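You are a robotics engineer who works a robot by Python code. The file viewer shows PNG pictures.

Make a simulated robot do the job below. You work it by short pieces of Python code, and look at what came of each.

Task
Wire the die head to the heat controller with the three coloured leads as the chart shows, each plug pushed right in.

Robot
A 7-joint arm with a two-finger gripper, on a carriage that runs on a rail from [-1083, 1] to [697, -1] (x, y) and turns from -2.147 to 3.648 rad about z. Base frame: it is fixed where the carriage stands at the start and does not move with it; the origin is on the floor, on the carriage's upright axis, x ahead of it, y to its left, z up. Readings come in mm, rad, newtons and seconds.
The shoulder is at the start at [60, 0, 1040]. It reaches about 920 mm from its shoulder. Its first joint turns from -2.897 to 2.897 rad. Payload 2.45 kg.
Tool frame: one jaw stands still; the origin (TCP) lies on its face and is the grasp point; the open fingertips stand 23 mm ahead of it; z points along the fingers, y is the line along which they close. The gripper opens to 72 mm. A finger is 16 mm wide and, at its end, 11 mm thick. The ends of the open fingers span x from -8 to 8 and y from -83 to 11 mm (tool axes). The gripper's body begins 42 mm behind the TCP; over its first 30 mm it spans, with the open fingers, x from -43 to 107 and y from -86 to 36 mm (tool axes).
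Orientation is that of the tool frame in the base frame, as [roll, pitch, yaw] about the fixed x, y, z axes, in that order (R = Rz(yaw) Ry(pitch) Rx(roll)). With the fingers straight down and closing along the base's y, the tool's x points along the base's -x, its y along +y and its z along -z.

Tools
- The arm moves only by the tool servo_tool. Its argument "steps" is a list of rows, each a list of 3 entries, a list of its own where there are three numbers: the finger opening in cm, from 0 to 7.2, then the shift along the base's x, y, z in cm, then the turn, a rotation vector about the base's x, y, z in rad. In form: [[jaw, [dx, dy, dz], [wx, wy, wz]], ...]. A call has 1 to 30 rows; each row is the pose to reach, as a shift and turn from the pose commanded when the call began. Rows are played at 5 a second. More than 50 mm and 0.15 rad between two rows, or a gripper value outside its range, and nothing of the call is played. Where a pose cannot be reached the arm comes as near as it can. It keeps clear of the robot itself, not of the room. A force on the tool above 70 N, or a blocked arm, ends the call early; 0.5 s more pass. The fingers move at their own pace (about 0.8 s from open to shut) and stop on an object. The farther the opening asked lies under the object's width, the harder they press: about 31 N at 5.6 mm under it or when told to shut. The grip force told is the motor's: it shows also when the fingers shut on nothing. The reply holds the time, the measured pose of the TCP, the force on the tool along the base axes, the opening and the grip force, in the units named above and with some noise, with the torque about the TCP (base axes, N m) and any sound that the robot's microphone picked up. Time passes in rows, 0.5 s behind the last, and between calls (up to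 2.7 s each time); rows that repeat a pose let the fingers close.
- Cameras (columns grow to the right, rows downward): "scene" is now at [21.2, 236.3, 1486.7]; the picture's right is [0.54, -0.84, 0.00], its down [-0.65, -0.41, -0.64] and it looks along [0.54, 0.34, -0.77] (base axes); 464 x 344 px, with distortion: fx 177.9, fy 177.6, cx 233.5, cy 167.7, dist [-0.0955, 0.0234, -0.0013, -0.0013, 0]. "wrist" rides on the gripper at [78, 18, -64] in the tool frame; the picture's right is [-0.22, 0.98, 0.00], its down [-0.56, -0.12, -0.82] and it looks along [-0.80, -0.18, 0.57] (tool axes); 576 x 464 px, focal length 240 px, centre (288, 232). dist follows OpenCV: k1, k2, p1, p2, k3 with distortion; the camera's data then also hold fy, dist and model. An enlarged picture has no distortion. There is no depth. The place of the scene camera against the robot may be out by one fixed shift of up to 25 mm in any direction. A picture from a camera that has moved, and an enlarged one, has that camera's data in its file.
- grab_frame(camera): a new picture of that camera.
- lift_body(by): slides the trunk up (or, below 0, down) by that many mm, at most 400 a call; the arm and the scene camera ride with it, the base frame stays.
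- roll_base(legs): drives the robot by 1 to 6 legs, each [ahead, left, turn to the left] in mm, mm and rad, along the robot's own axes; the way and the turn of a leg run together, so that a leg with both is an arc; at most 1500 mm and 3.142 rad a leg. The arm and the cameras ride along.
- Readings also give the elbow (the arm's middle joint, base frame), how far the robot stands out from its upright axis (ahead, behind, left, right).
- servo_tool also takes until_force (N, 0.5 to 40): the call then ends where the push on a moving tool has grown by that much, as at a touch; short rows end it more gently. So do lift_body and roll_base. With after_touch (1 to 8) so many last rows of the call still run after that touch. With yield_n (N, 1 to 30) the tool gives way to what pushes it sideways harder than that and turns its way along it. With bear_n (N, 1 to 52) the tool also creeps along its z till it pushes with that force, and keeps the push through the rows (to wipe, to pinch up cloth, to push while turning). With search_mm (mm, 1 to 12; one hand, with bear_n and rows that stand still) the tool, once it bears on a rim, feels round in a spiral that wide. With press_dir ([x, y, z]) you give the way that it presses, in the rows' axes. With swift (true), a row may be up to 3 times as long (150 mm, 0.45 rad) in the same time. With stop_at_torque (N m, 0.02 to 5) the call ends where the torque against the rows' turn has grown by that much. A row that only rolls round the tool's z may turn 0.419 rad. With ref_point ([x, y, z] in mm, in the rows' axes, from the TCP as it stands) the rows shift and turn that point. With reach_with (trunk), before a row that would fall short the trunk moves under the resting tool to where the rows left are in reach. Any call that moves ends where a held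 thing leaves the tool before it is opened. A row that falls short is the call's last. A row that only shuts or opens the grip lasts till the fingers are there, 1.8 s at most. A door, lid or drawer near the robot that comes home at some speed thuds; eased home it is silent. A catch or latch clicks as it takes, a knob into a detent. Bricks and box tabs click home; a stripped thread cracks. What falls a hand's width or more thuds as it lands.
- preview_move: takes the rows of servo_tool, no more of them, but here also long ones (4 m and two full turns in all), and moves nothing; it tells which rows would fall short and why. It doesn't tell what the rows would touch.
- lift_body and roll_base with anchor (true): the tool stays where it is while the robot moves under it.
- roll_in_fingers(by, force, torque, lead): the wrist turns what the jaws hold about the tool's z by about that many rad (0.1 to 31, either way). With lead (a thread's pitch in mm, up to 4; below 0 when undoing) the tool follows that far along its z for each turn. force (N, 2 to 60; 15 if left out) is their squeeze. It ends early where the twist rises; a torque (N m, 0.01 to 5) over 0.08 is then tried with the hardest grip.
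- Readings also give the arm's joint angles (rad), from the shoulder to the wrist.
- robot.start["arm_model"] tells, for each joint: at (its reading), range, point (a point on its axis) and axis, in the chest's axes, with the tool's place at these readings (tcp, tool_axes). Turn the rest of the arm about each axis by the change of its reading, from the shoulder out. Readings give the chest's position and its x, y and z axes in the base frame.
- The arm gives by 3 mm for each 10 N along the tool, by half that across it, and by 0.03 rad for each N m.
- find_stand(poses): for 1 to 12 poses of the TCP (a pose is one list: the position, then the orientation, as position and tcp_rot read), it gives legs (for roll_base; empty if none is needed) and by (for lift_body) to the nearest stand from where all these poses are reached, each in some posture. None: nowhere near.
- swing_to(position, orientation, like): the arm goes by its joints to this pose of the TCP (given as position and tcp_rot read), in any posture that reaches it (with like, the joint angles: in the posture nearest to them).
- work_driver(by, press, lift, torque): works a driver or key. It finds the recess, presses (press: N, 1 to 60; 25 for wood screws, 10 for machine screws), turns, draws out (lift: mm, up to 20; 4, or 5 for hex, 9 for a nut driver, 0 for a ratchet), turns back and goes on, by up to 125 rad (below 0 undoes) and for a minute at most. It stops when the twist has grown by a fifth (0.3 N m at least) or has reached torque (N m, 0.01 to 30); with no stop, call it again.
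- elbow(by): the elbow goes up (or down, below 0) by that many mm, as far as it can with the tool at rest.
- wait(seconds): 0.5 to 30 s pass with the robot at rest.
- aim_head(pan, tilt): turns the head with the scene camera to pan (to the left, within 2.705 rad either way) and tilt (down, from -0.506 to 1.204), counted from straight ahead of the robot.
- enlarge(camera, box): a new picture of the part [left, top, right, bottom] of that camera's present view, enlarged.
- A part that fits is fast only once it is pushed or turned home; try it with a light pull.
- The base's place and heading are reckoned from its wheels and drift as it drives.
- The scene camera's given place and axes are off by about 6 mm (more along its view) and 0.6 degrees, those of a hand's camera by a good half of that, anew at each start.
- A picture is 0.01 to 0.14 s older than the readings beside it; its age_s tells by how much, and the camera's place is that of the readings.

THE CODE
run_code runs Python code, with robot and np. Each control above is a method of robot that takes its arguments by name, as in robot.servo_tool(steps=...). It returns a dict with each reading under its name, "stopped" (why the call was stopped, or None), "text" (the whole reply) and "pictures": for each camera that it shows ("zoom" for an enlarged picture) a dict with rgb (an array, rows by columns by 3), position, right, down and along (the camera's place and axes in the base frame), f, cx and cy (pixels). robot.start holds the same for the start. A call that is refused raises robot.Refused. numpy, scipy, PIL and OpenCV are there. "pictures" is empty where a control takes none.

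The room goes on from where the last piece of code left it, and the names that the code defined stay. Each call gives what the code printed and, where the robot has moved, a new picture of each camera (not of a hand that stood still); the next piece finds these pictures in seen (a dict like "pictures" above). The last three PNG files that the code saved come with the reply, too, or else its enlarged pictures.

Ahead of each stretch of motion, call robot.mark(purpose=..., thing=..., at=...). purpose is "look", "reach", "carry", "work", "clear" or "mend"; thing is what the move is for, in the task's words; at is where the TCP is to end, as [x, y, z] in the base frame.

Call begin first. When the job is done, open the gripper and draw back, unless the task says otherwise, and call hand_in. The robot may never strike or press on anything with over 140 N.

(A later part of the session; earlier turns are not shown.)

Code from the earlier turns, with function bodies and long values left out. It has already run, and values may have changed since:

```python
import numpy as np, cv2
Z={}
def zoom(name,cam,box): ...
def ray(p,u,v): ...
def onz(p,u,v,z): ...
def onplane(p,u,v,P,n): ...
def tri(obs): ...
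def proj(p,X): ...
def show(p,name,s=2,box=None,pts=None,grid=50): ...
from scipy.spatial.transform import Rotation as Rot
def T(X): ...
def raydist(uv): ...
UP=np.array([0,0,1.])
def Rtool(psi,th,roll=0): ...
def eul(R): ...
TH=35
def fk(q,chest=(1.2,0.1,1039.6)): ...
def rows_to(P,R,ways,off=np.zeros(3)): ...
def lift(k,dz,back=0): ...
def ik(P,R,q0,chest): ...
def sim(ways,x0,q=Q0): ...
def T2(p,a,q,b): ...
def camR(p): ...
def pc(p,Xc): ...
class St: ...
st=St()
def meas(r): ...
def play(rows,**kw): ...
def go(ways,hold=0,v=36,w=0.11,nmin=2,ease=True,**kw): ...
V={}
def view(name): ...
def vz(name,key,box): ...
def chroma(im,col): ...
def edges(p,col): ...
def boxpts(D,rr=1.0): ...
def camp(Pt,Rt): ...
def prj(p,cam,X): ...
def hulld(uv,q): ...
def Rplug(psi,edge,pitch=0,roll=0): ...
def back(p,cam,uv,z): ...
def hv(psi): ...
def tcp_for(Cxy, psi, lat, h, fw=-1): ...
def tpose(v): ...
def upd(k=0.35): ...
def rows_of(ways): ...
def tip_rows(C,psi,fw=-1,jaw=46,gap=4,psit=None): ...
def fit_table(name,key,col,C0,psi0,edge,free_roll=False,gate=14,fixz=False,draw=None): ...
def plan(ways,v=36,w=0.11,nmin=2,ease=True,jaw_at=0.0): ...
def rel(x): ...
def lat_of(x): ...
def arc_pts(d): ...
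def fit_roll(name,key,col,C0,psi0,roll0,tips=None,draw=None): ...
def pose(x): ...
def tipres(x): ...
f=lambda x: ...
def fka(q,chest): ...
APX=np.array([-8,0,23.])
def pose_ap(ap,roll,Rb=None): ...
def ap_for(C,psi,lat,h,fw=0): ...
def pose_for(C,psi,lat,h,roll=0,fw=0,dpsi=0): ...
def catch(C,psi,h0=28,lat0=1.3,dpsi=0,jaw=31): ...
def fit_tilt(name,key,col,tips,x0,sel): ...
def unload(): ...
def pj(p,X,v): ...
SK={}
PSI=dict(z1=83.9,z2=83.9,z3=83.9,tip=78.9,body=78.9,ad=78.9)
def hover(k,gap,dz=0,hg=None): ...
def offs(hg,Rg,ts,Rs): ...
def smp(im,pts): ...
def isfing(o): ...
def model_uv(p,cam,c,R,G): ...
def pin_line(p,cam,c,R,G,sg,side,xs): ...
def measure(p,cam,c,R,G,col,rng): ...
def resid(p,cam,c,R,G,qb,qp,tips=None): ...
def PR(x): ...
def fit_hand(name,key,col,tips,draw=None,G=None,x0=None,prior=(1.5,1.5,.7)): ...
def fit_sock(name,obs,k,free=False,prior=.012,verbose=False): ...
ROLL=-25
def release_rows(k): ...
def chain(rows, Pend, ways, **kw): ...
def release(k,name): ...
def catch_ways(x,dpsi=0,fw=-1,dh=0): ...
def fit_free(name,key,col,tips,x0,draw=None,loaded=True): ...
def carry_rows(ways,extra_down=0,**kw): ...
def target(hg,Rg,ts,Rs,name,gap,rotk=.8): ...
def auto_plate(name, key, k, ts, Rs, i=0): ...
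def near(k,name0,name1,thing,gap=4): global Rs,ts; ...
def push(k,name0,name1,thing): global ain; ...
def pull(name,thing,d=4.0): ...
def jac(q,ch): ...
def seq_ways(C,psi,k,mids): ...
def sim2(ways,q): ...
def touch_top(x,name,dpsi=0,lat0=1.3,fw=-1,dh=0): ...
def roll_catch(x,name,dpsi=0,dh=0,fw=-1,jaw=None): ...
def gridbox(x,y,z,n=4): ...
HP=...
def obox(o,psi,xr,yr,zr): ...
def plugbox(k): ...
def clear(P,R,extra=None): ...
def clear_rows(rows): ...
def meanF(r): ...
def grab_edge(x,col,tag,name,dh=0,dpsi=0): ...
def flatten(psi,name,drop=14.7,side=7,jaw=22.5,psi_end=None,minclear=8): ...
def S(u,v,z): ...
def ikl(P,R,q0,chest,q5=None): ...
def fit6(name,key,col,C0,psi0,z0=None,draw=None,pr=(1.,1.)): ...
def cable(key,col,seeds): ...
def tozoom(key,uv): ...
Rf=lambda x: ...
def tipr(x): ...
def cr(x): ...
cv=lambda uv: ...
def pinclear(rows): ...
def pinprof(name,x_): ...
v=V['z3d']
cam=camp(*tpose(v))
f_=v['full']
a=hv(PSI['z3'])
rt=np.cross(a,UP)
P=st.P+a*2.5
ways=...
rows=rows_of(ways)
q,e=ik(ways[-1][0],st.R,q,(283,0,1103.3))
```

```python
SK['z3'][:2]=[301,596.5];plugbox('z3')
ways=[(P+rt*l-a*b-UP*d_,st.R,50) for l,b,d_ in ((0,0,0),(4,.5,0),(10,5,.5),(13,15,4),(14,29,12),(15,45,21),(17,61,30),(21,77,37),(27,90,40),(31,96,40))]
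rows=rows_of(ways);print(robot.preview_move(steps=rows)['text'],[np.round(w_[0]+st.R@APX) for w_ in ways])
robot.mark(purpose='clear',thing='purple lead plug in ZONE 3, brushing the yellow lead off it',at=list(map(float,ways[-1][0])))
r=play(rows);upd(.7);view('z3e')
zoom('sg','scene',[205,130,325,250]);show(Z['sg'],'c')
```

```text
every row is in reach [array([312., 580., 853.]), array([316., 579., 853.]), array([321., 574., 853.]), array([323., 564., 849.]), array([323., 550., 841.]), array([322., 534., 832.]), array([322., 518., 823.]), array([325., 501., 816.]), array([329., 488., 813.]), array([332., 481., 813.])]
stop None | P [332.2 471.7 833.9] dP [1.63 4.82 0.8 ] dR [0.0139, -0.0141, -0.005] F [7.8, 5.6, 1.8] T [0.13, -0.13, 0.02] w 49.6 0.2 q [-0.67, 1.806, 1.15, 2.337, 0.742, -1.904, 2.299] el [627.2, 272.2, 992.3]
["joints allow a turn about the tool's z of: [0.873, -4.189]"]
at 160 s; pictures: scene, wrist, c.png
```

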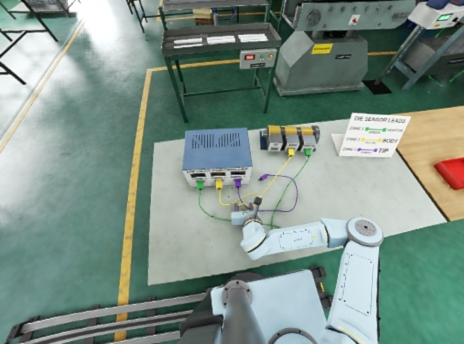

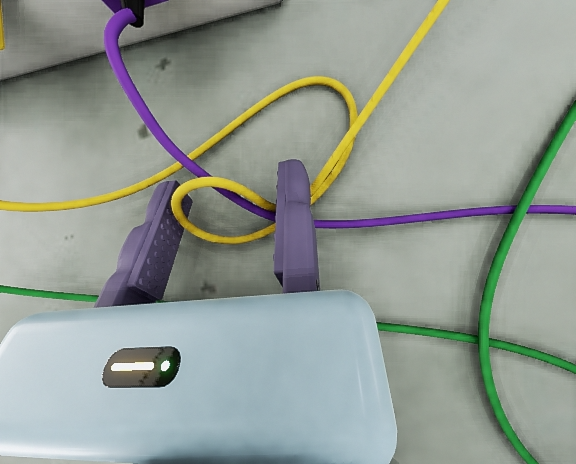

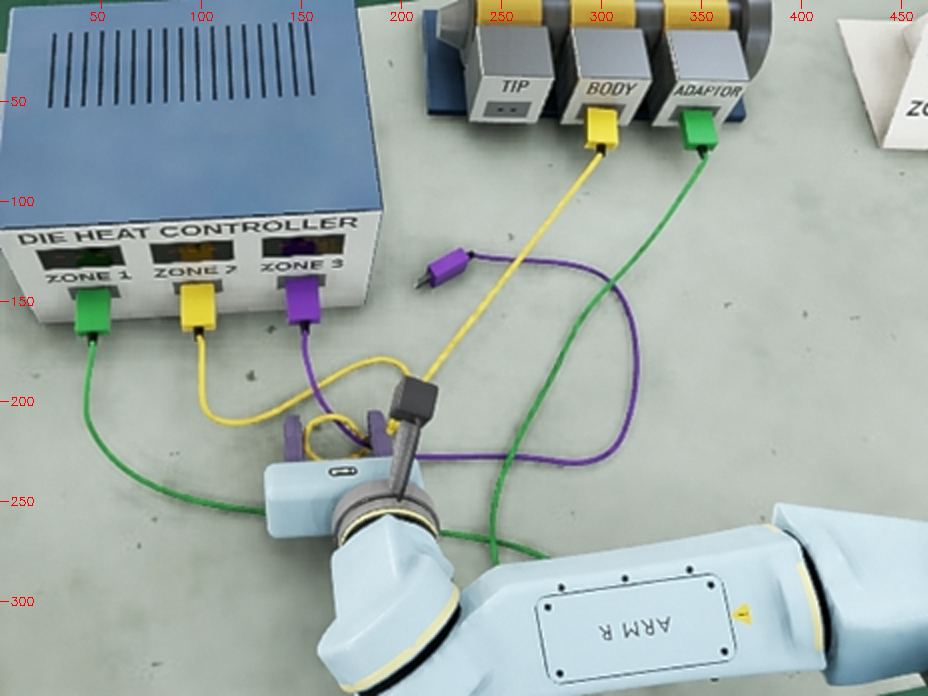

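```python
tt=np.array([.81,.58,0]);P=st.P.copy()
ways=[(P+tt*s_+UP*u_,st.R,50) for s_,u_ in ((8,0),(16,1),(23,6),(28,17),(32,32),(36,47),(38,55))]
robot.mark(purpose='mend',thing='yellow lead, pulled taut by a finger: slacken it and lift off',at=list(map(float,ways[-1][0])))
r=play(rows_of(ways));upd(.7);view('z3f')
zoom('sg','scene',[205,130,325,250]);show(Z['sg'],'c')
zoom('sd','scene',[265,135,325,175]);show(Z['sd'],'b')
```

```text
stop None | P [360.9 491.3 888.4] dP [-1.59 -1.   -0.26] dR [-0.0034, 0.0014, -0.001] F [-0.1, 0.5, -1.1] T [0.0, -0.04, -0.04] w 49.6 0.0 q [-0.614, 1.662, 1.248, 2.353, 0.845, -1.775, 2.225] el [650.7, 261.3, 1054.5]
["joints allow a turn about the tool's z of: [1.047, -4.887]"]
at 162 s; pictures: scene, wrist, c.png, b.png
```

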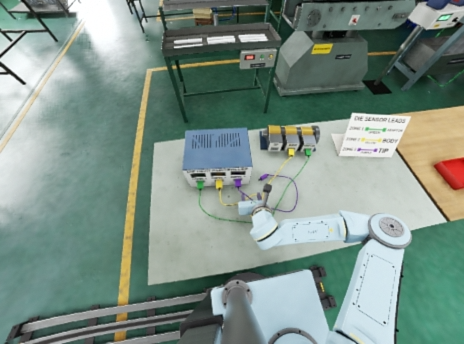

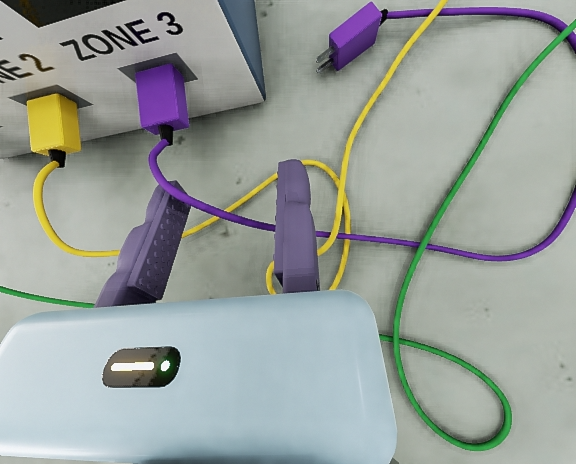

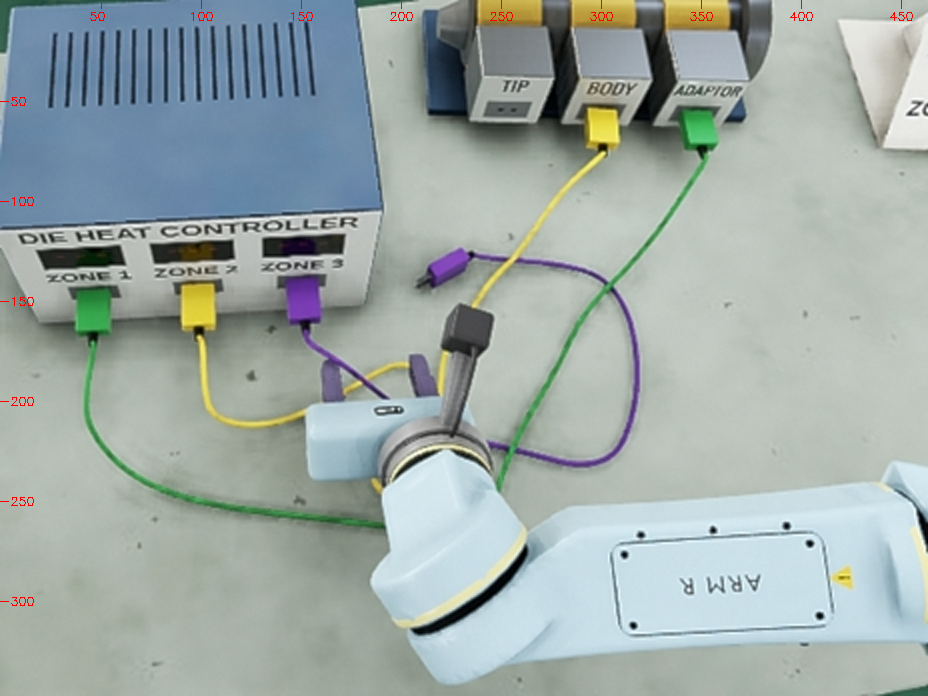

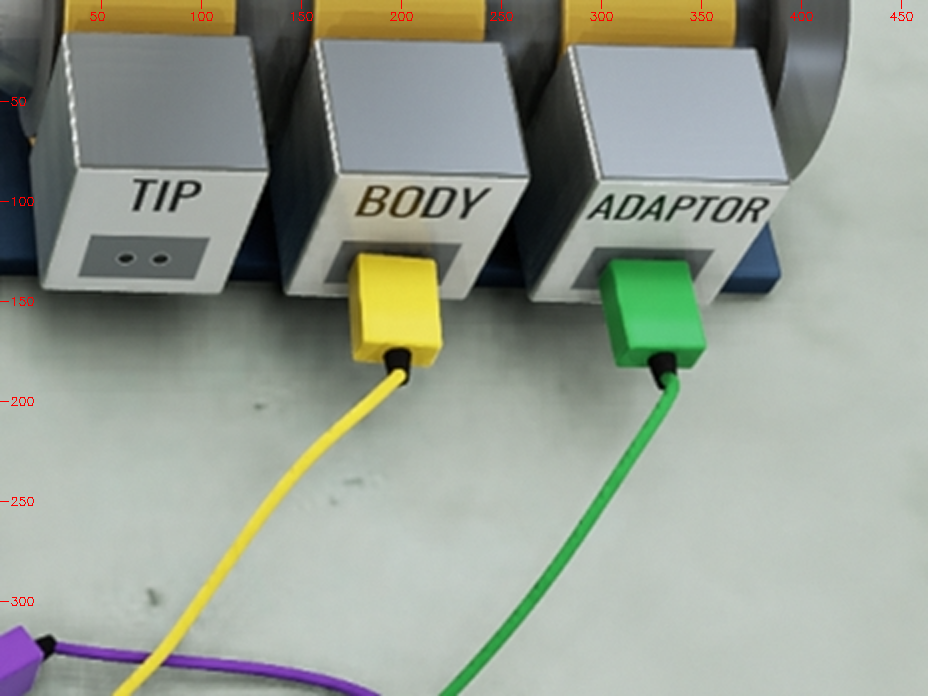

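```python
P=st.P.copy()
ways=[(P-a*b+rt*l-UP*d_,st.R,50) for b,l,d_ in ((5,0,4),(16,1,12),(30,4,19),(42,9,22),(50,15,22),(53,19,21))]
robot.mark(purpose='mend',thing='purple lead caught on a fingertip: slide it off',at=list(map(float,ways[-1][0])))
r=play(rows_of(ways));upd(.7);view('z3g')
zoom('sg','scene',[205,130,325,250]);show(Z['sg'],'c')
```

```text
stop None | P [373.  436.1 867.3] dP [-1.45 -0.73 -0.18] dR [-0.003, 0.0006, -0.0003] F [-0.3, -0.5, -0.4] T [0.0, 0.01, -0.02] w 49.6 0.0 q [-0.531, 1.714, 1.147, 2.485, 0.77, -1.876, 2.29] el [669.2, 233.0, 1028.7]
["joints allow a turn about the tool's z of: [1.047, -4.538]"]
at 164 s; pictures: scene, wrist, c.png
```

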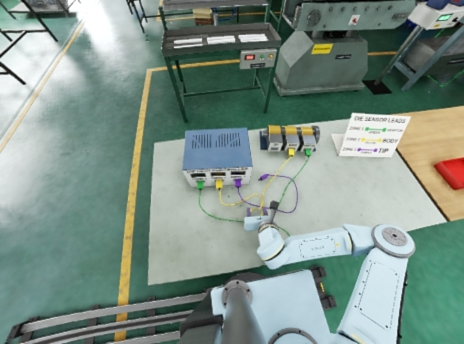

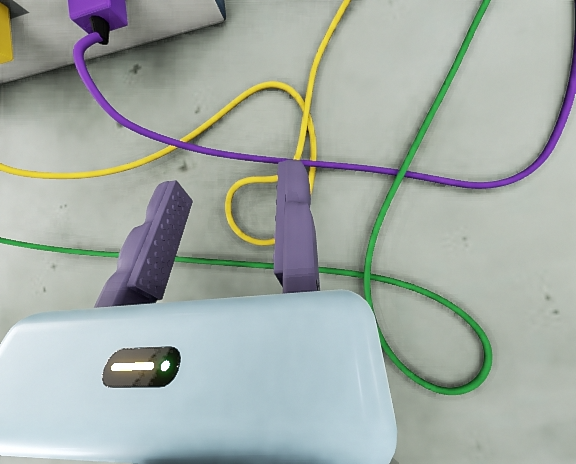

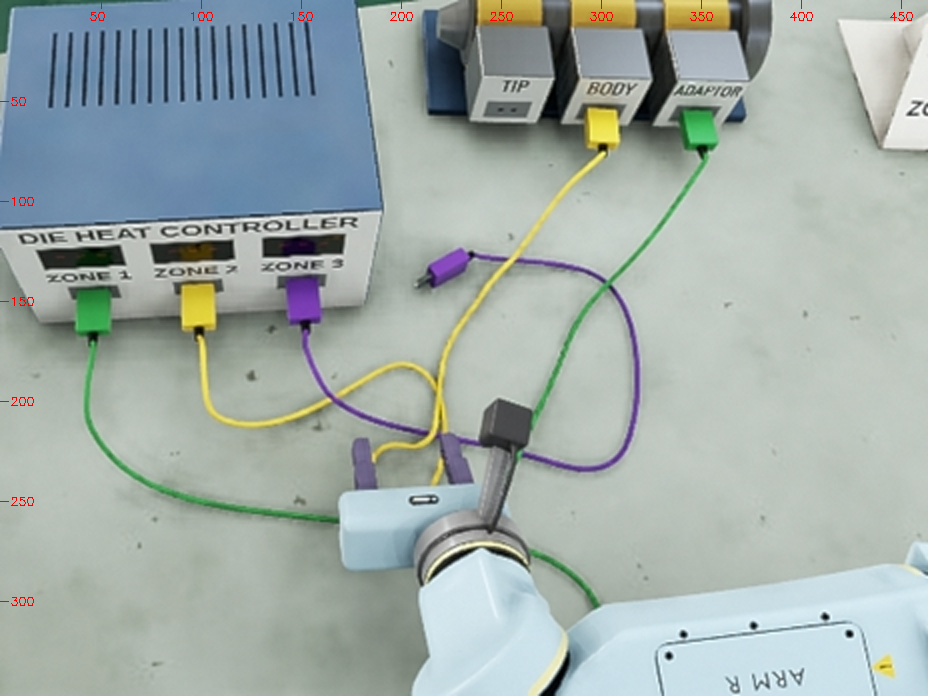

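```python
v=V['z3f'];f_=v['full'];cam=camp(*tpose(v))
x0_,y0_,x1_,y1_=300,0,420,96;s_=4.8
v['z']['g']=dict(rgb=cv2.resize(f_['rgb'][y0_:y1_,x0_:x1_],None,fx=s_,fy=s_,interpolation=cv2.INTER_CUBIC),f=f_['f']*s_,cx=(f_['cx']-x0_)*s_,cy=(f_['cy']-y0_)*s_)
xp=fit_table('z3f','g','p',[427.5,608],203,True,fixz=True,draw='a')
for uv,z in (((345,165),805),((355,130),803),((375,92),803),((400,58),803),((420,30),805),((435,12),807)):
    X=back(f_,cam,uv,z);print(X,'lat %.1f fw %.1f'%((X[:2]-xp[:2])@Rtool(xp[3],TH)[:2,1],(X[:2]-xp[:2])@hv(xp[3])[:2]))
C=xp[:2];psi=xp[3]
for dps in (0,-5):
  for nm,(P_,R_) in [('hover',pose_for(C,psi,1.3,44,ROLL,-20,dps)),('touch',pose_for(C,psi,1.3,23,ROLL,-1,dps)),('caught',pose_for(C,psi,17,14,ROLL,-1,dps)),('flat',pose_for(C,psi,17,0,0,-1,-25)),('flat',pose_for(C,psi,17,0,0,-1,-30))]:
    print(nm,P_,clear(P_,R_))
```

```text
fit [430.51 609.24 801.   208.37   0.  ] n 2 med 0.34
[404.07 525.01 805.  ] lat -61.6 fw 63.3
[417.75 549.39 803.  ] lat -46.6 fw 39.7
[438.44 572.9  803.  ] lat -35.7 fw 10.3
[461.29 591.8  803.  ] lat -30.0 fw -18.8
[478.18 605.72 805.  ] lat -25.8 fw -40.3
[489.53 613.26 807.  ] lat -24.5 fw -53.8
hover [463.99 619.32 862.9 ] (16.8, 'wrist', 'die')
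touch [447.27 610.29 841.9 ] (13.5, 'wrist', 'die')
caught [439.81 624.11 832.9 ] (0.4, 'wrist', 'die')
flat [437.54 625.51 820.75] (12.4, 'wrist', 'plug_body')
flat [437.56 624.27 820.75] (18.7, 'wrist', 'plug_body')
hover [463.88 617.88 862.9 ] (22.4, 'flange', 'plug_body')
touch [447.16 608.86 841.9 ] (25.1, 'wrist', 'plug_body')
caught [439.7  622.67 832.9 ] (10.8, 'wrist', 'plug_body')
flat [437.54 625.51 820.75] (12.4, 'wrist', 'plug_body')
flat [437.56 624.27 820.75] (18.7, 'wrist', 'plug_body')
at 164 s; pictures: a.png
```

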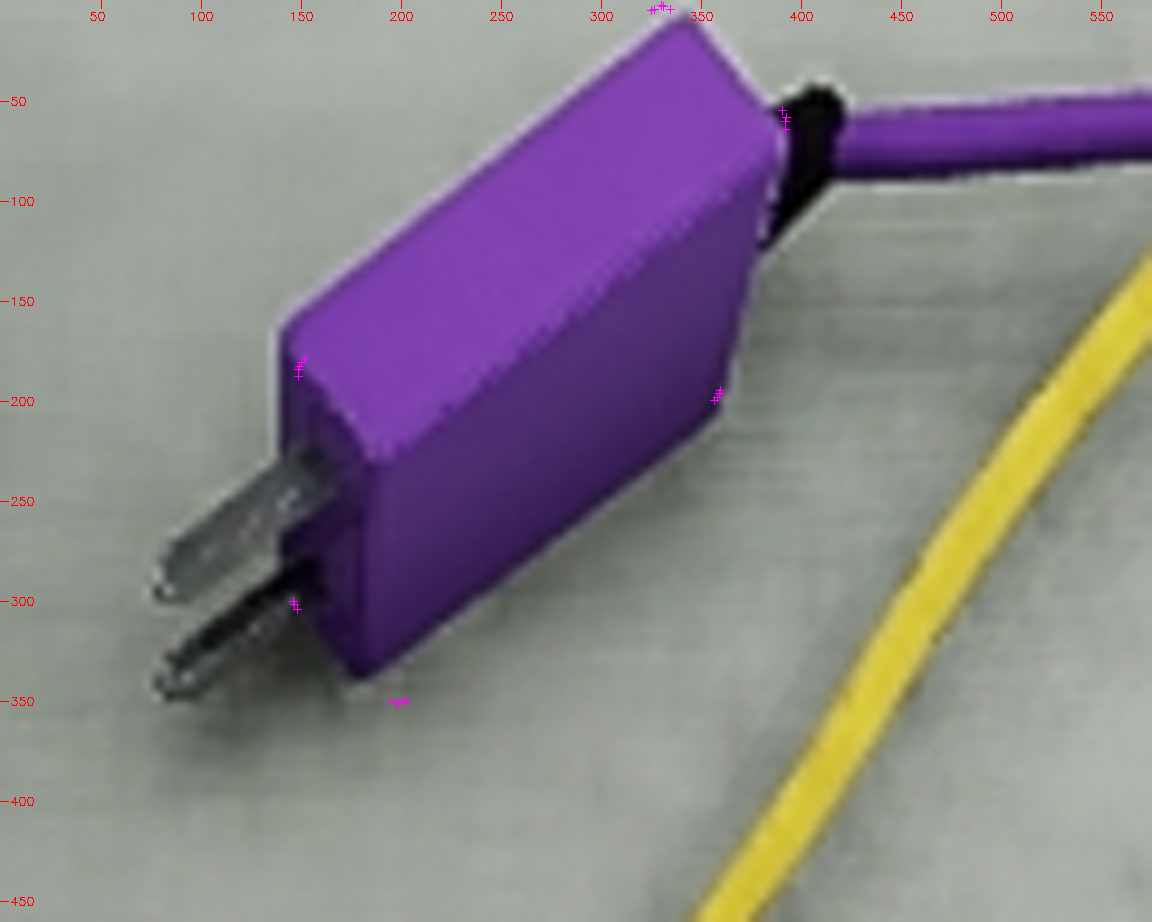

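```python
C=np.array([428.,608.]);psi=200.
Ph,Rh=pose_for(C,psi,1.3,44,ROLL,-20)
rows=plan([(np.array([405,462,888.]),Rtool(112,TH),28),(np.array([442,535,895.]),Rtool(158,TH,-12),28),(np.array([462,594,877.]),Rtool(191,TH,-22),28),(Ph,Rh,28,20)],v=40,w=.13)
t_=robot.preview_move(steps=rows)['text'];c_=min(clear_rows(rows));print(len(rows),t_,c_)
q=np.array(st.last['joint angles'])
for r_ in rows:
    P_=st.P+np.array(r_[1])*10;R_=Rot.from_rotvec(r_[2]).as_matrix()@st.R;q,e=ik(P_,R_,q,(283,0,1103.3));print(np.round(q,2),np.round(fk(q,(283,0,1103.3))[2][3]))
```

```text
20 every row is in reach (27.2, 'flange', 'plug_body')
[-0.5   1.67  1.13  2.48  0.7  -1.72  2.21] [ 680.  223. 1048.]
[-0.46  1.62  1.12  2.47  0.64 -1.54  2.11] [ 690.  212. 1068.]
[-0.43  1.56  1.11  2.45  0.57 -1.35  2.01] [ 698.  199. 1089.]
[-0.39  1.51  1.1   2.42  0.5  -1.14  1.9 ] [ 705.  187. 1109.]
[-0.37  1.47  1.09  2.37  0.43 -0.92  1.79] [ 710.  177. 1128.]
[-0.35  1.42  1.08  2.32  0.37 -0.7   1.68] [ 711.  170. 1144.]
[-0.35  1.39  1.06  2.25  0.29 -0.49  1.58] [ 710.  169. 1158.]
[-0.36  1.36  1.04  2.17  0.22 -0.29  1.48] [ 707.  172. 1169.]
[-0.38  1.34  1.02  2.08  0.13 -0.11  1.39] [ 702.  178. 1176.]
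[-0.4   1.33  1.01  1.99  0.05  0.07  1.3 ] [ 698.  186. 1179.]
[-0.43  1.34  1.01  1.9  -0.04  0.25  1.21] [ 693.  196. 1178.]
[-0.46  1.35  1.01  1.8  -0.13  0.42  1.12] [ 688.  206. 1173.]
[-0.49  1.37  1.02  1.69 -0.21  0.6   1.02] [ 682.  218. 1164.]
[-0.52  1.4   1.03  1.58 -0.29  0.77  0.9 ] [ 676.  230. 1152.]
[-0.56  1.44  1.04  1.46 -0.37  0.93  0.78] [ 668.  244. 1139.]
[-0.61  1.47  1.04  1.34 -0.43  1.09  0.66] [ 657.  259. 1125.]
[-0.66  1.5   1.05  1.22 -0.49  1.24  0.54] [ 644.  274. 1113.]
[-0.71  1.53  1.04  1.11 -0.55  1.38  0.42] [ 629.  290. 1101.]
[-0.77  1.56  1.04  0.98 -0.6   1.52  0.3 ] [ 613.  305. 1088.]
[-0.82  1.59  1.03  0.86 -0.65  1.64  0.19] [ 595.  319. 1076.]
at 164 s; pictures: scene, wrist
```

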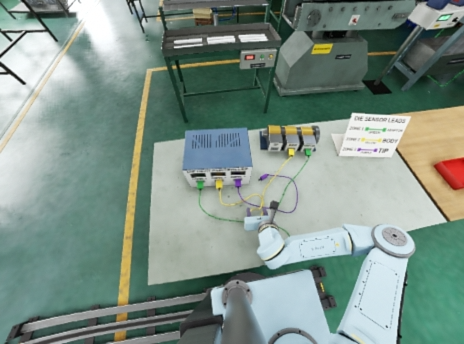

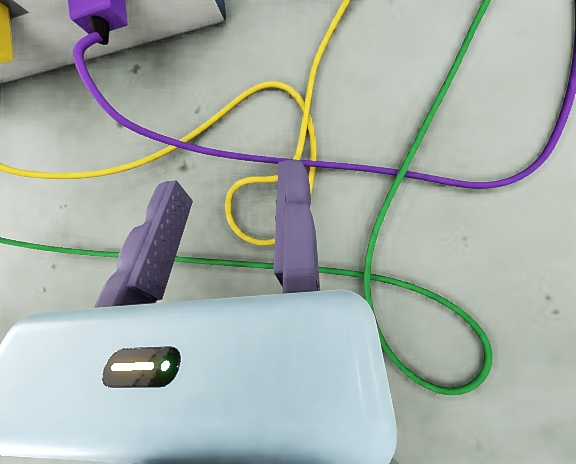

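```python
robot.mark(purpose='reach',thing='second purple lead plug',at=list(map(float,Ph)))
play(rows);upd(.5);view('p1a');vz('p1a','g',[205,95,325,215]);xa=fit6('p1a','g','p',C,psi,800.,draw='a');rel(np.r_[xa[:2],xa[2]-12.05,xa[3]])
show(vz('p1a','b',[376,250,576,464]),'b')
zoom('sg','scene',[235,120,355,240]);show(Z['sg'],'c')
```

```text
stop None | P [463.4 613.  863.4] dP [ 0.8  -0.09  0.5 ] dR [-0.0054, 0.0018, -0.0003] F [0.3, 0.6, 0.4] T [0.0, -0.01, 0.01] w 27.7 0.0 q [-0.826, 1.583, 1.016, 0.864, -0.632, 1.642, 0.19] el [599.7, 316.8, 1079.9]
["joints allow a turn about the tool's z of: [4.014, -3.316]"]
fit6 [428.16 608.5  812.8  200.     1.8   -0.26] table 800.75 142 18 med 0.27
apex [446.74 615.97 845.26] lat 0.66 fw -20.01 h 44.51
at 168 s; pictures: scene, wrist, a.png, b.png, c.png
```

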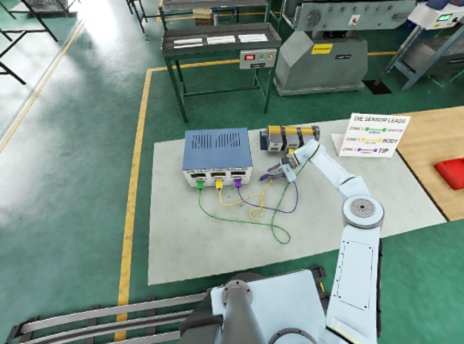

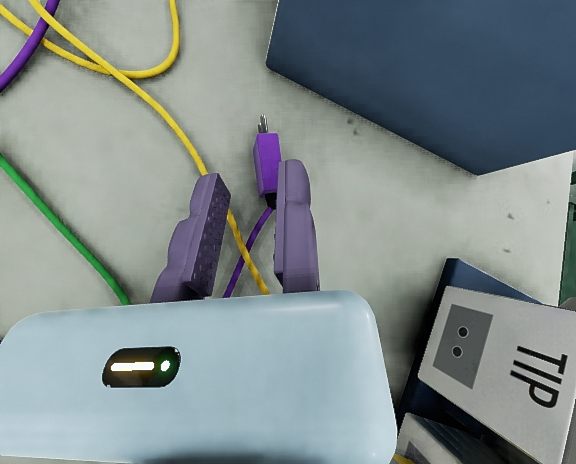

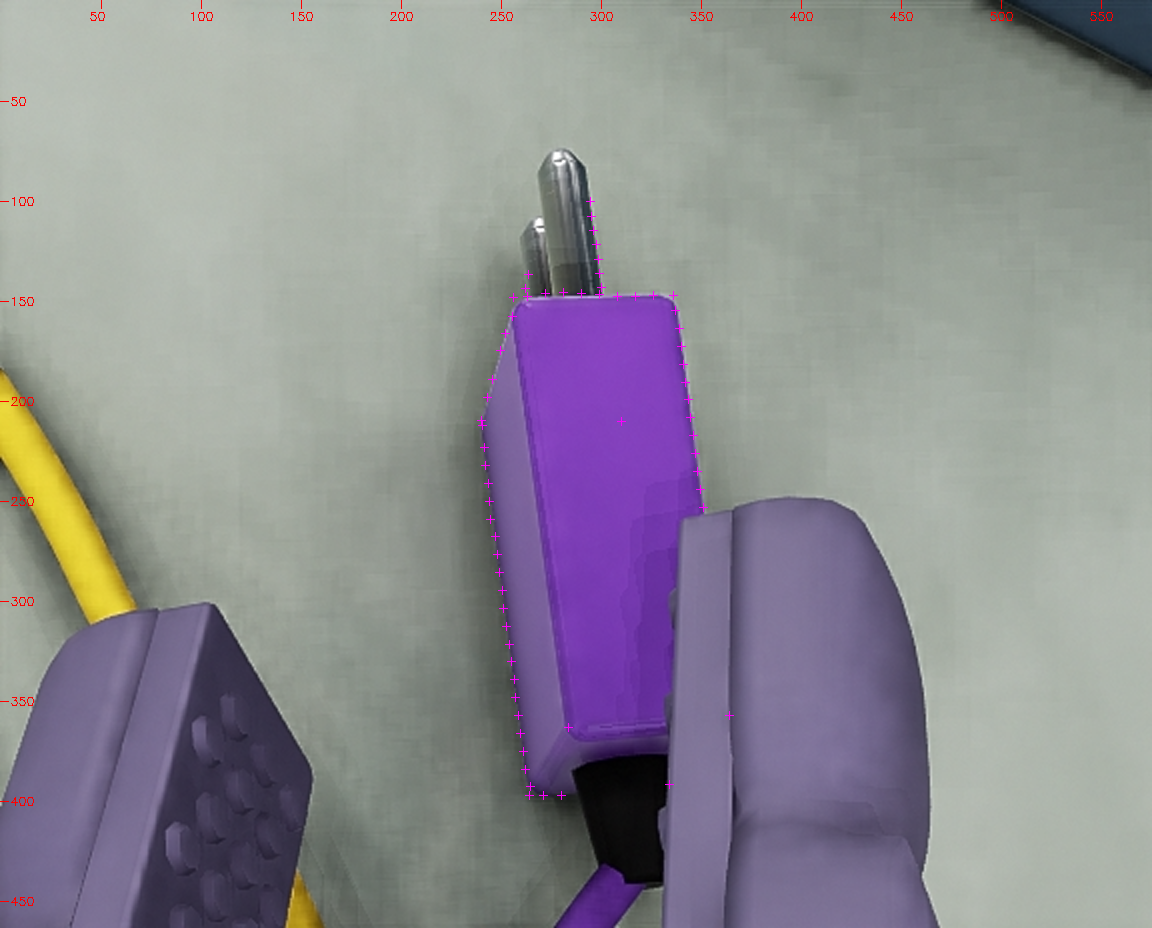

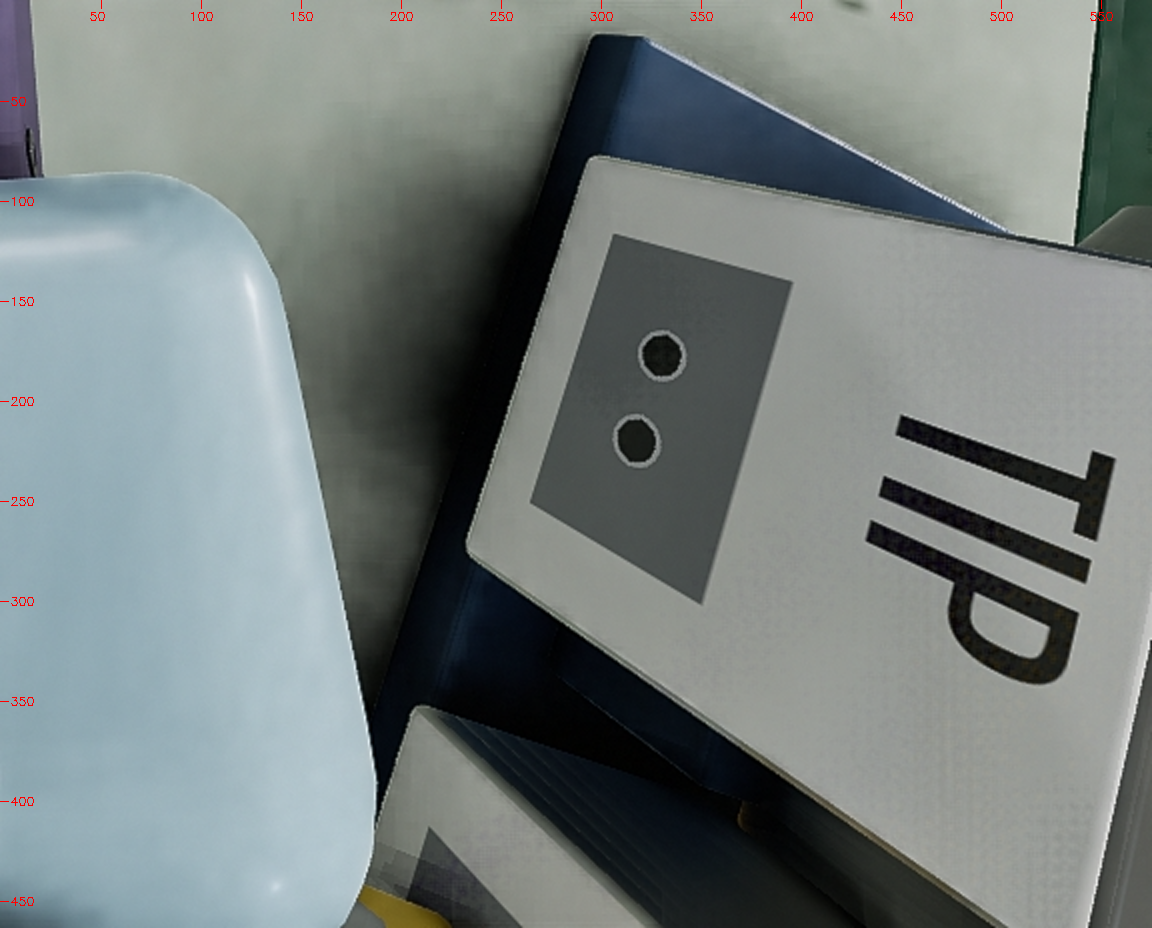

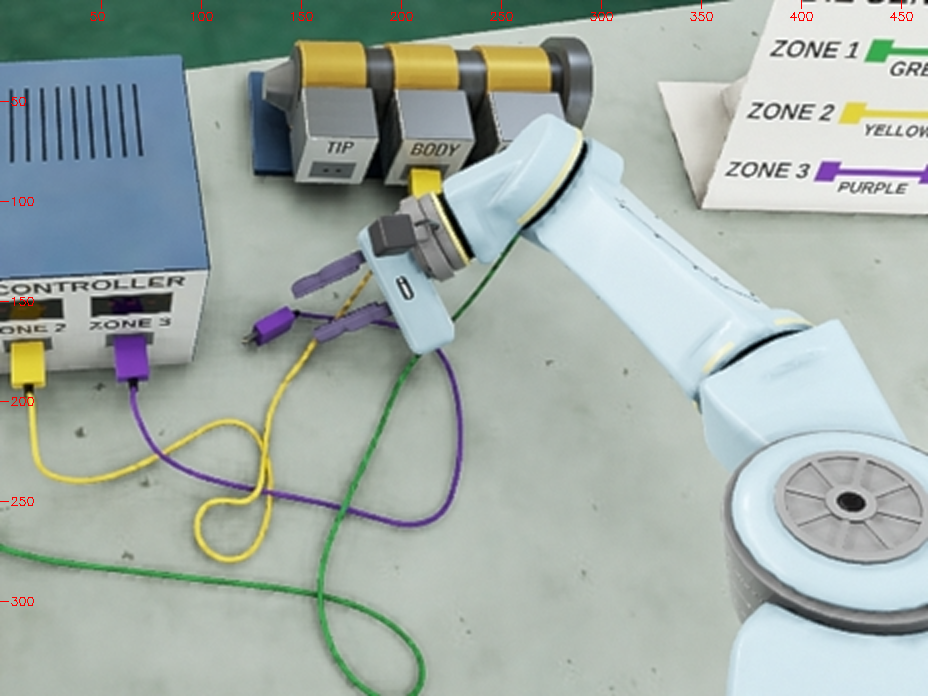

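```python
x=np.r_[xa[:2],800.7,200.,0];dh=-.2;DP=-2
print([clear(*pose_for(x[:2],200,l,h,ROLL,-1,DP)) for l,h in ((1.3,23),(17,14))])
r=touch_top(x,'second purple lead plug',dpsi=DP,dh=dh,fw=0);F=meanF(r)[2];view('p1c');vz('p1c','g',[215,90,345,235]);xb=fit6('p1c','g','p',x[:2],200.,800.7,draw='b');xr=np.r_[xb[:2],xb[2]-12.05,xb[3],0];rel(xr)
if 1<F<7 and -0.5<lat_of(xr)<3.2:
    r=roll_catch(xr,'second purple lead plug',dpsi=DP,dh=dh+(F-3)*.25,fw=0,jaw=28);view('p1d');show(vz('p1d','g',[200,100,330,245]),'a')
else: print('not rolled')
```

```text
[(33.6, 'flange', 'plug_body'), (18.8, 'wrist', 'plug_body')]
stop None | P [444.3 607.2 844. ] dP [0.46 1.01 1.9 ] dR [-0.0038, 0.0068, -0.0036] F [-1.2, 0.5, 4.2] T [0.0, 0.08, 0.03] w 27.7 0.0 q [-0.801, 1.6, 1.021, 0.967, -0.579, 1.487, 0.267] el [602.9, 312.5, 1071.5]
['mean force: [-1.14, 0.24, 4.38]', "joints allow a turn about the tool's z of: [4.189, -3.491]"]
fit6 [428.51 608.09 811.95 200.03   1.45   0.11] table 799.9 105 22 med 0.26
apex [427.71 609.72 824.2 ] lat 1.80 fw 0.19 h 24.30
stop None | P [439.3 619.8 837.1] dP [ 0.39 -0.51  3.36] dR [0.0037, 0.0109, -0.0061] F [-0.8, 1.7, 12.8] T [-0.09, 0.18, -0.01] w 23.2 6.5 q [-0.85, 1.625, 1.018, 0.874, -0.585, 1.536, 0.236] el [585.4, 323.1, 1060.4]
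["joints allow a turn about the tool's z of: [4.014, -3.316]"]
at 172 s; pictures: scene, wrist, b.png, a.png
```

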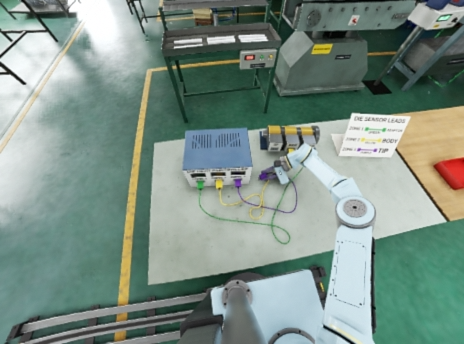

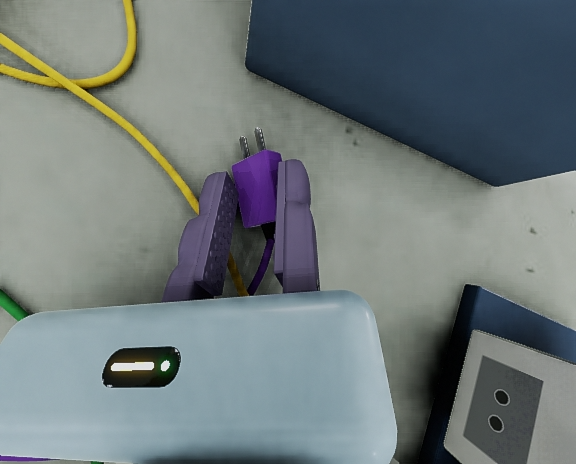

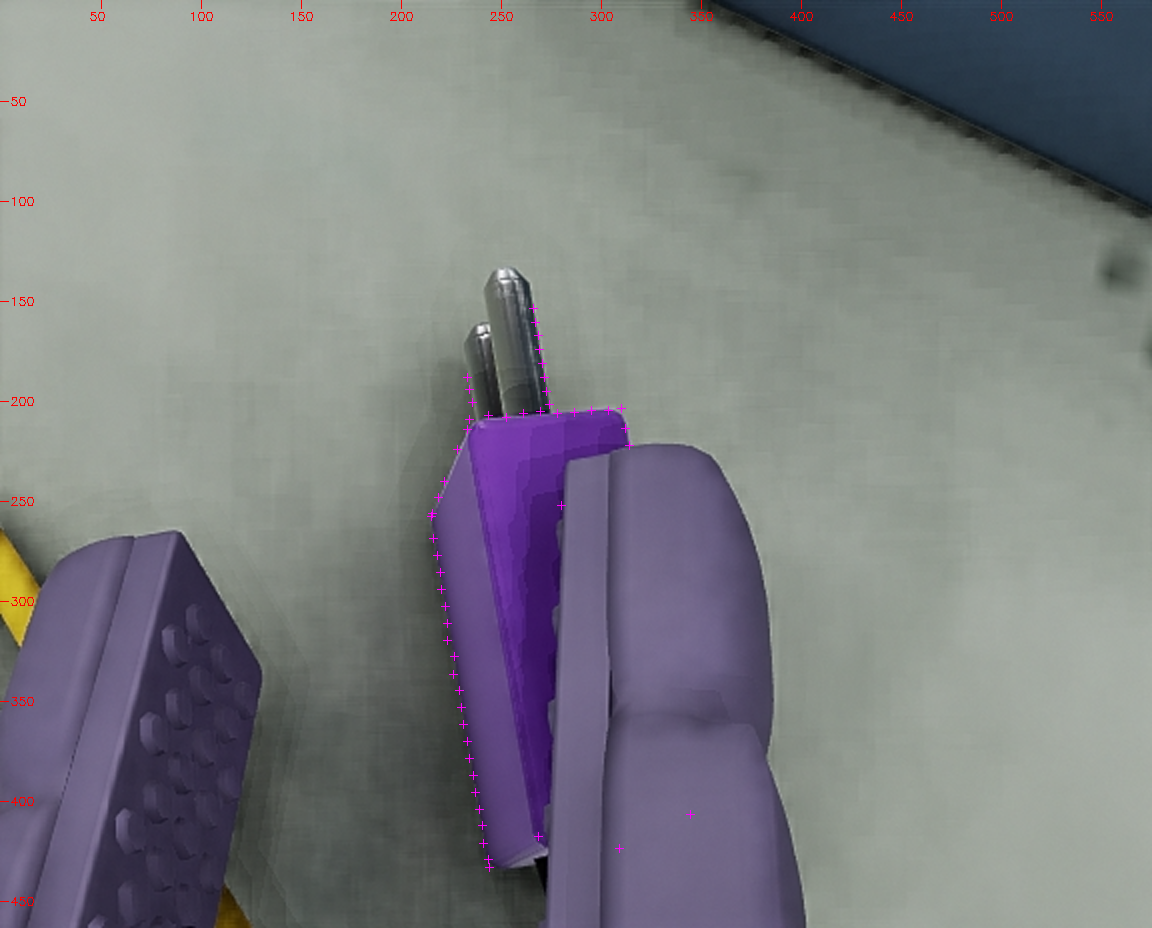

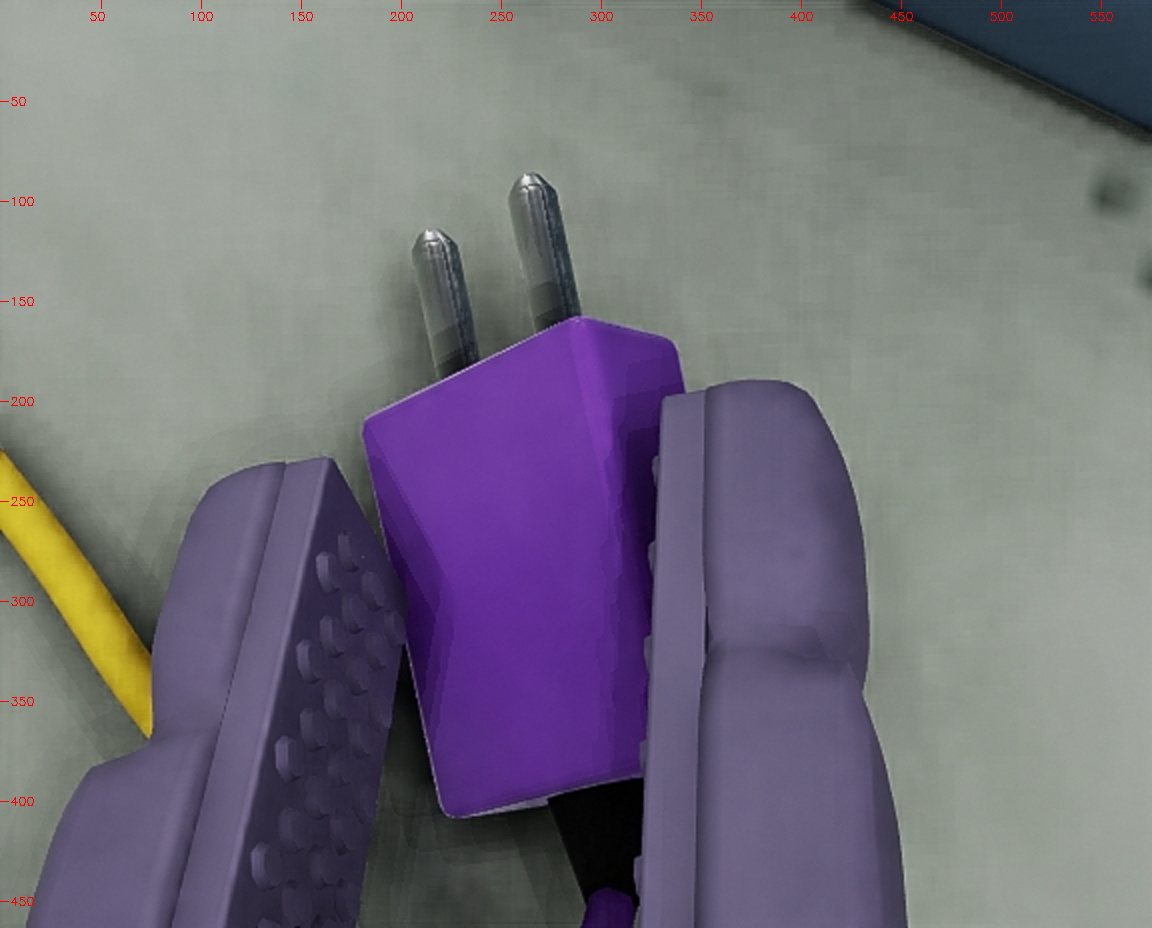

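```python
xf=fit_free('p1d','g','p',[(432,233),(528,177)],[426,617,814,200,0,-45+180*0],draw='a')
print(st.P+st.R@APX)
for i in (24,25,26): r_=st.log[i];P_,R_=meas(r_);print(i,P_+R_@APX,r_['wrist_force'],r_['width'],r_['grasp_force'])
for i in (13,36,45): r_=st.log[i];P_,R_=meas(r_);print(i,P_+R_@APX,r_['wrist_force'],r_['width'],r_['grasp_force'])
P_,R_=meas(st.last);print(P_+R_@APX)
show(V['g1d']['z']['g'],'b')
```

```text
pose [426.95 613.26 814.38 202.37  -0.08  39.48] low 801.14 tipres [-0.46  0.64  0.08  0.74]
fixed apex in plug [-0.22 10.85  5.27] h 18.26
moving apex in plug [  1.57 -10.11  -4.52] h 8.31
[422.77 623.83 815.85]
24 [230.18 366.54 819.83] [0.3, 0.1, 0.1] 22.6 0.0
25 [231.22 369.42 820.23] [1.8, -0.3, 10.6] 23.1 7.2
26 [230.34 370.34 815.9 ] [0.3, 0.6, 0.4] 26.3 18.0
13 [247.3  312.26 815.64] [0.0, -0.1, 0.6] 26.7 18.6
36 [272.59 511.07 815.43] [-0.1, -0.9, 2.9] 26.5 17.4
45 [269.88 550.49 815.95] [1.0, -2.0, -0.4] 26.5 18.3
[422.99 623.49 819.4 ]
at 172 s; pictures: a.png, b.png
```

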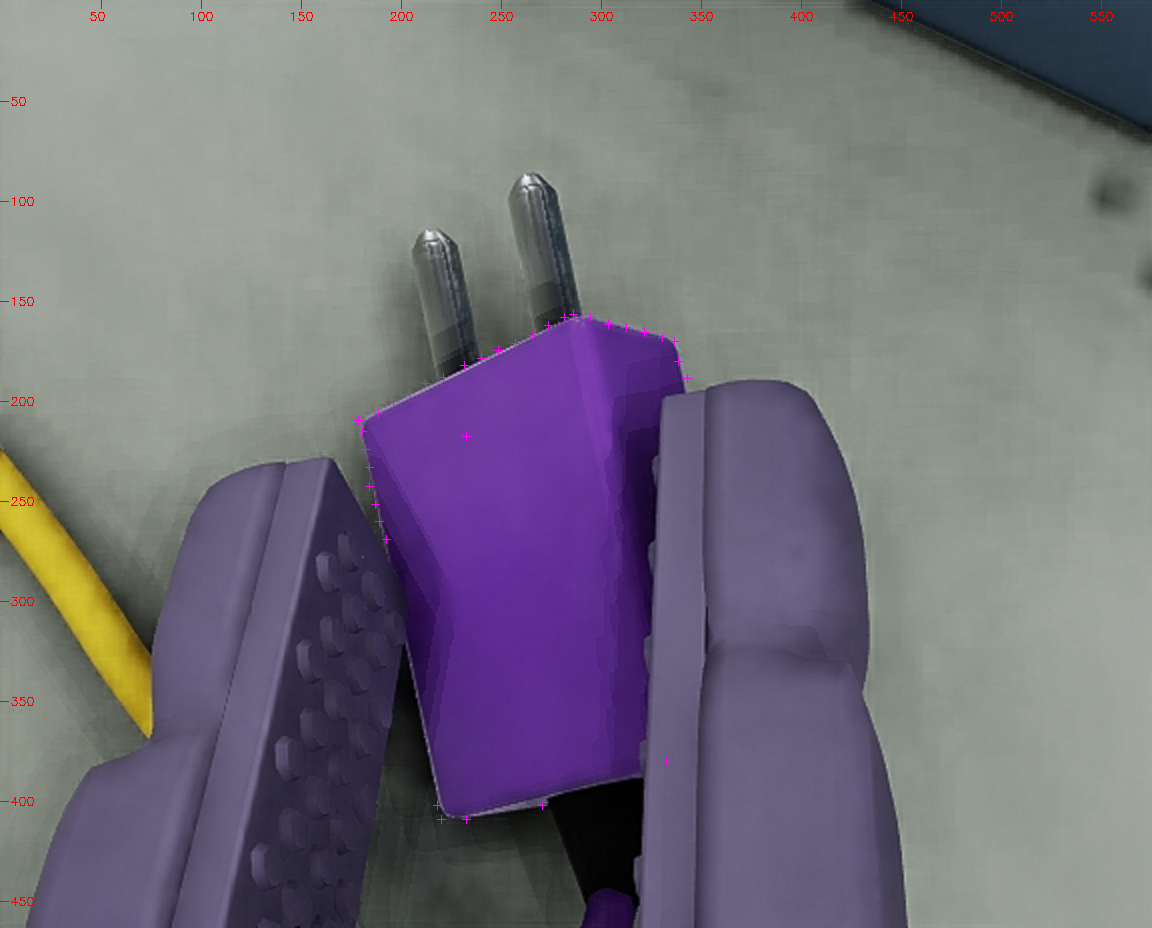

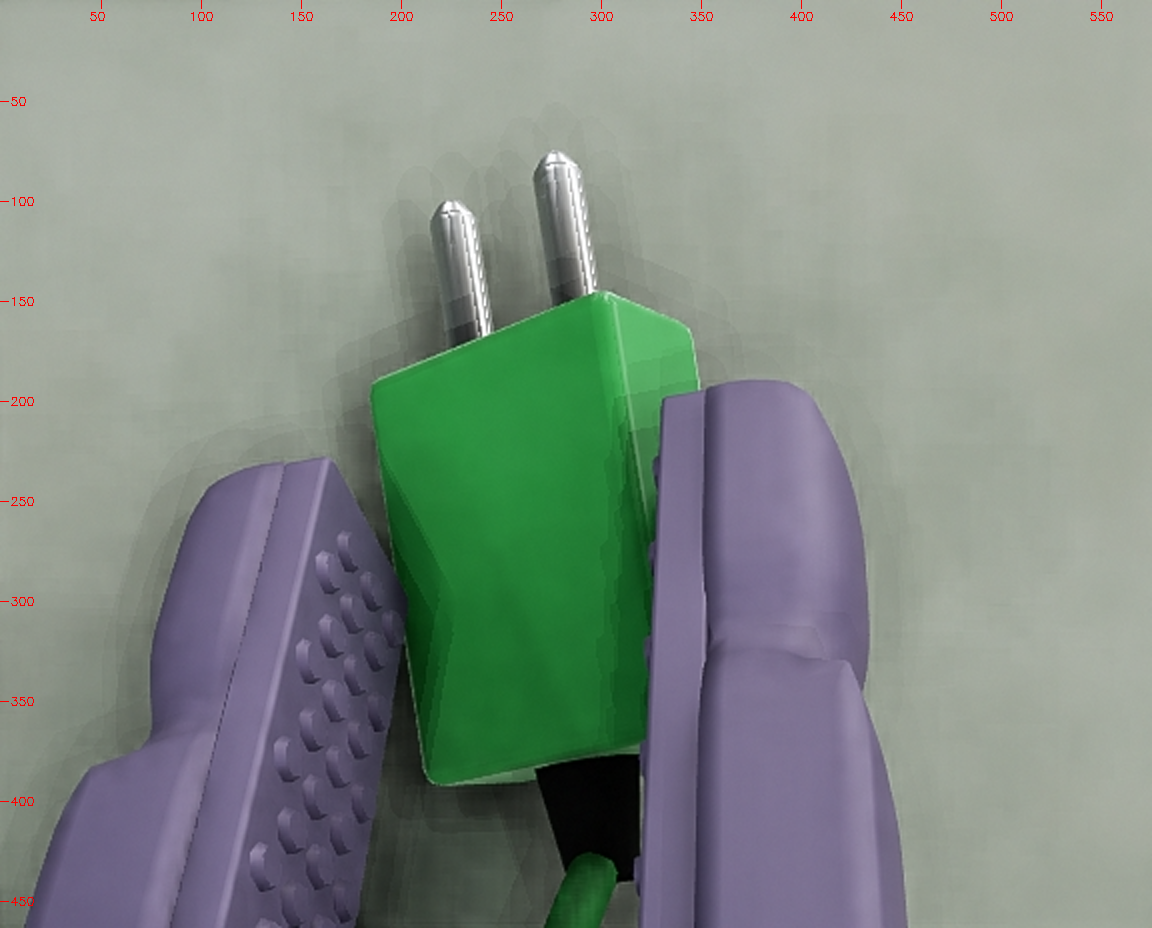

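```python
P=st.P.copy()
robot.mark(purpose='mend',thing='second purple lead plug, caught by its edges',at=list(map(float,P-UP*1.5)))
r=play(rows_of([(P-UP*.5,st.R,28),(P-UP*1.5,st.R,28),(P-UP*1.5,st.R,22.5),(P-UP*1.5,st.R,22.5)]));view('p1e');show(vz('p1e','g',[200,100,330,245]),'a')
```

```text
stop None | P [438.5 618.8 832.4] dP [-0.41 -1.51  0.16] dR [0.0015, 0.0022, -0.0051] F [-0.4, 0.1, 3.9] T [-0.06, 0.02, 0.0] w 24.1 10.9 q [-0.85, 1.628, 1.011, 0.874, -0.585, 1.527, 0.234] el [582.7, 325.6, 1060.8]
['mean force: [-0.11, -0.08, 3.88]', "joints allow a turn about the tool's z of: [4.014, -3.316]"]
at 175 s; pictures: scene, wrist, a.png
```

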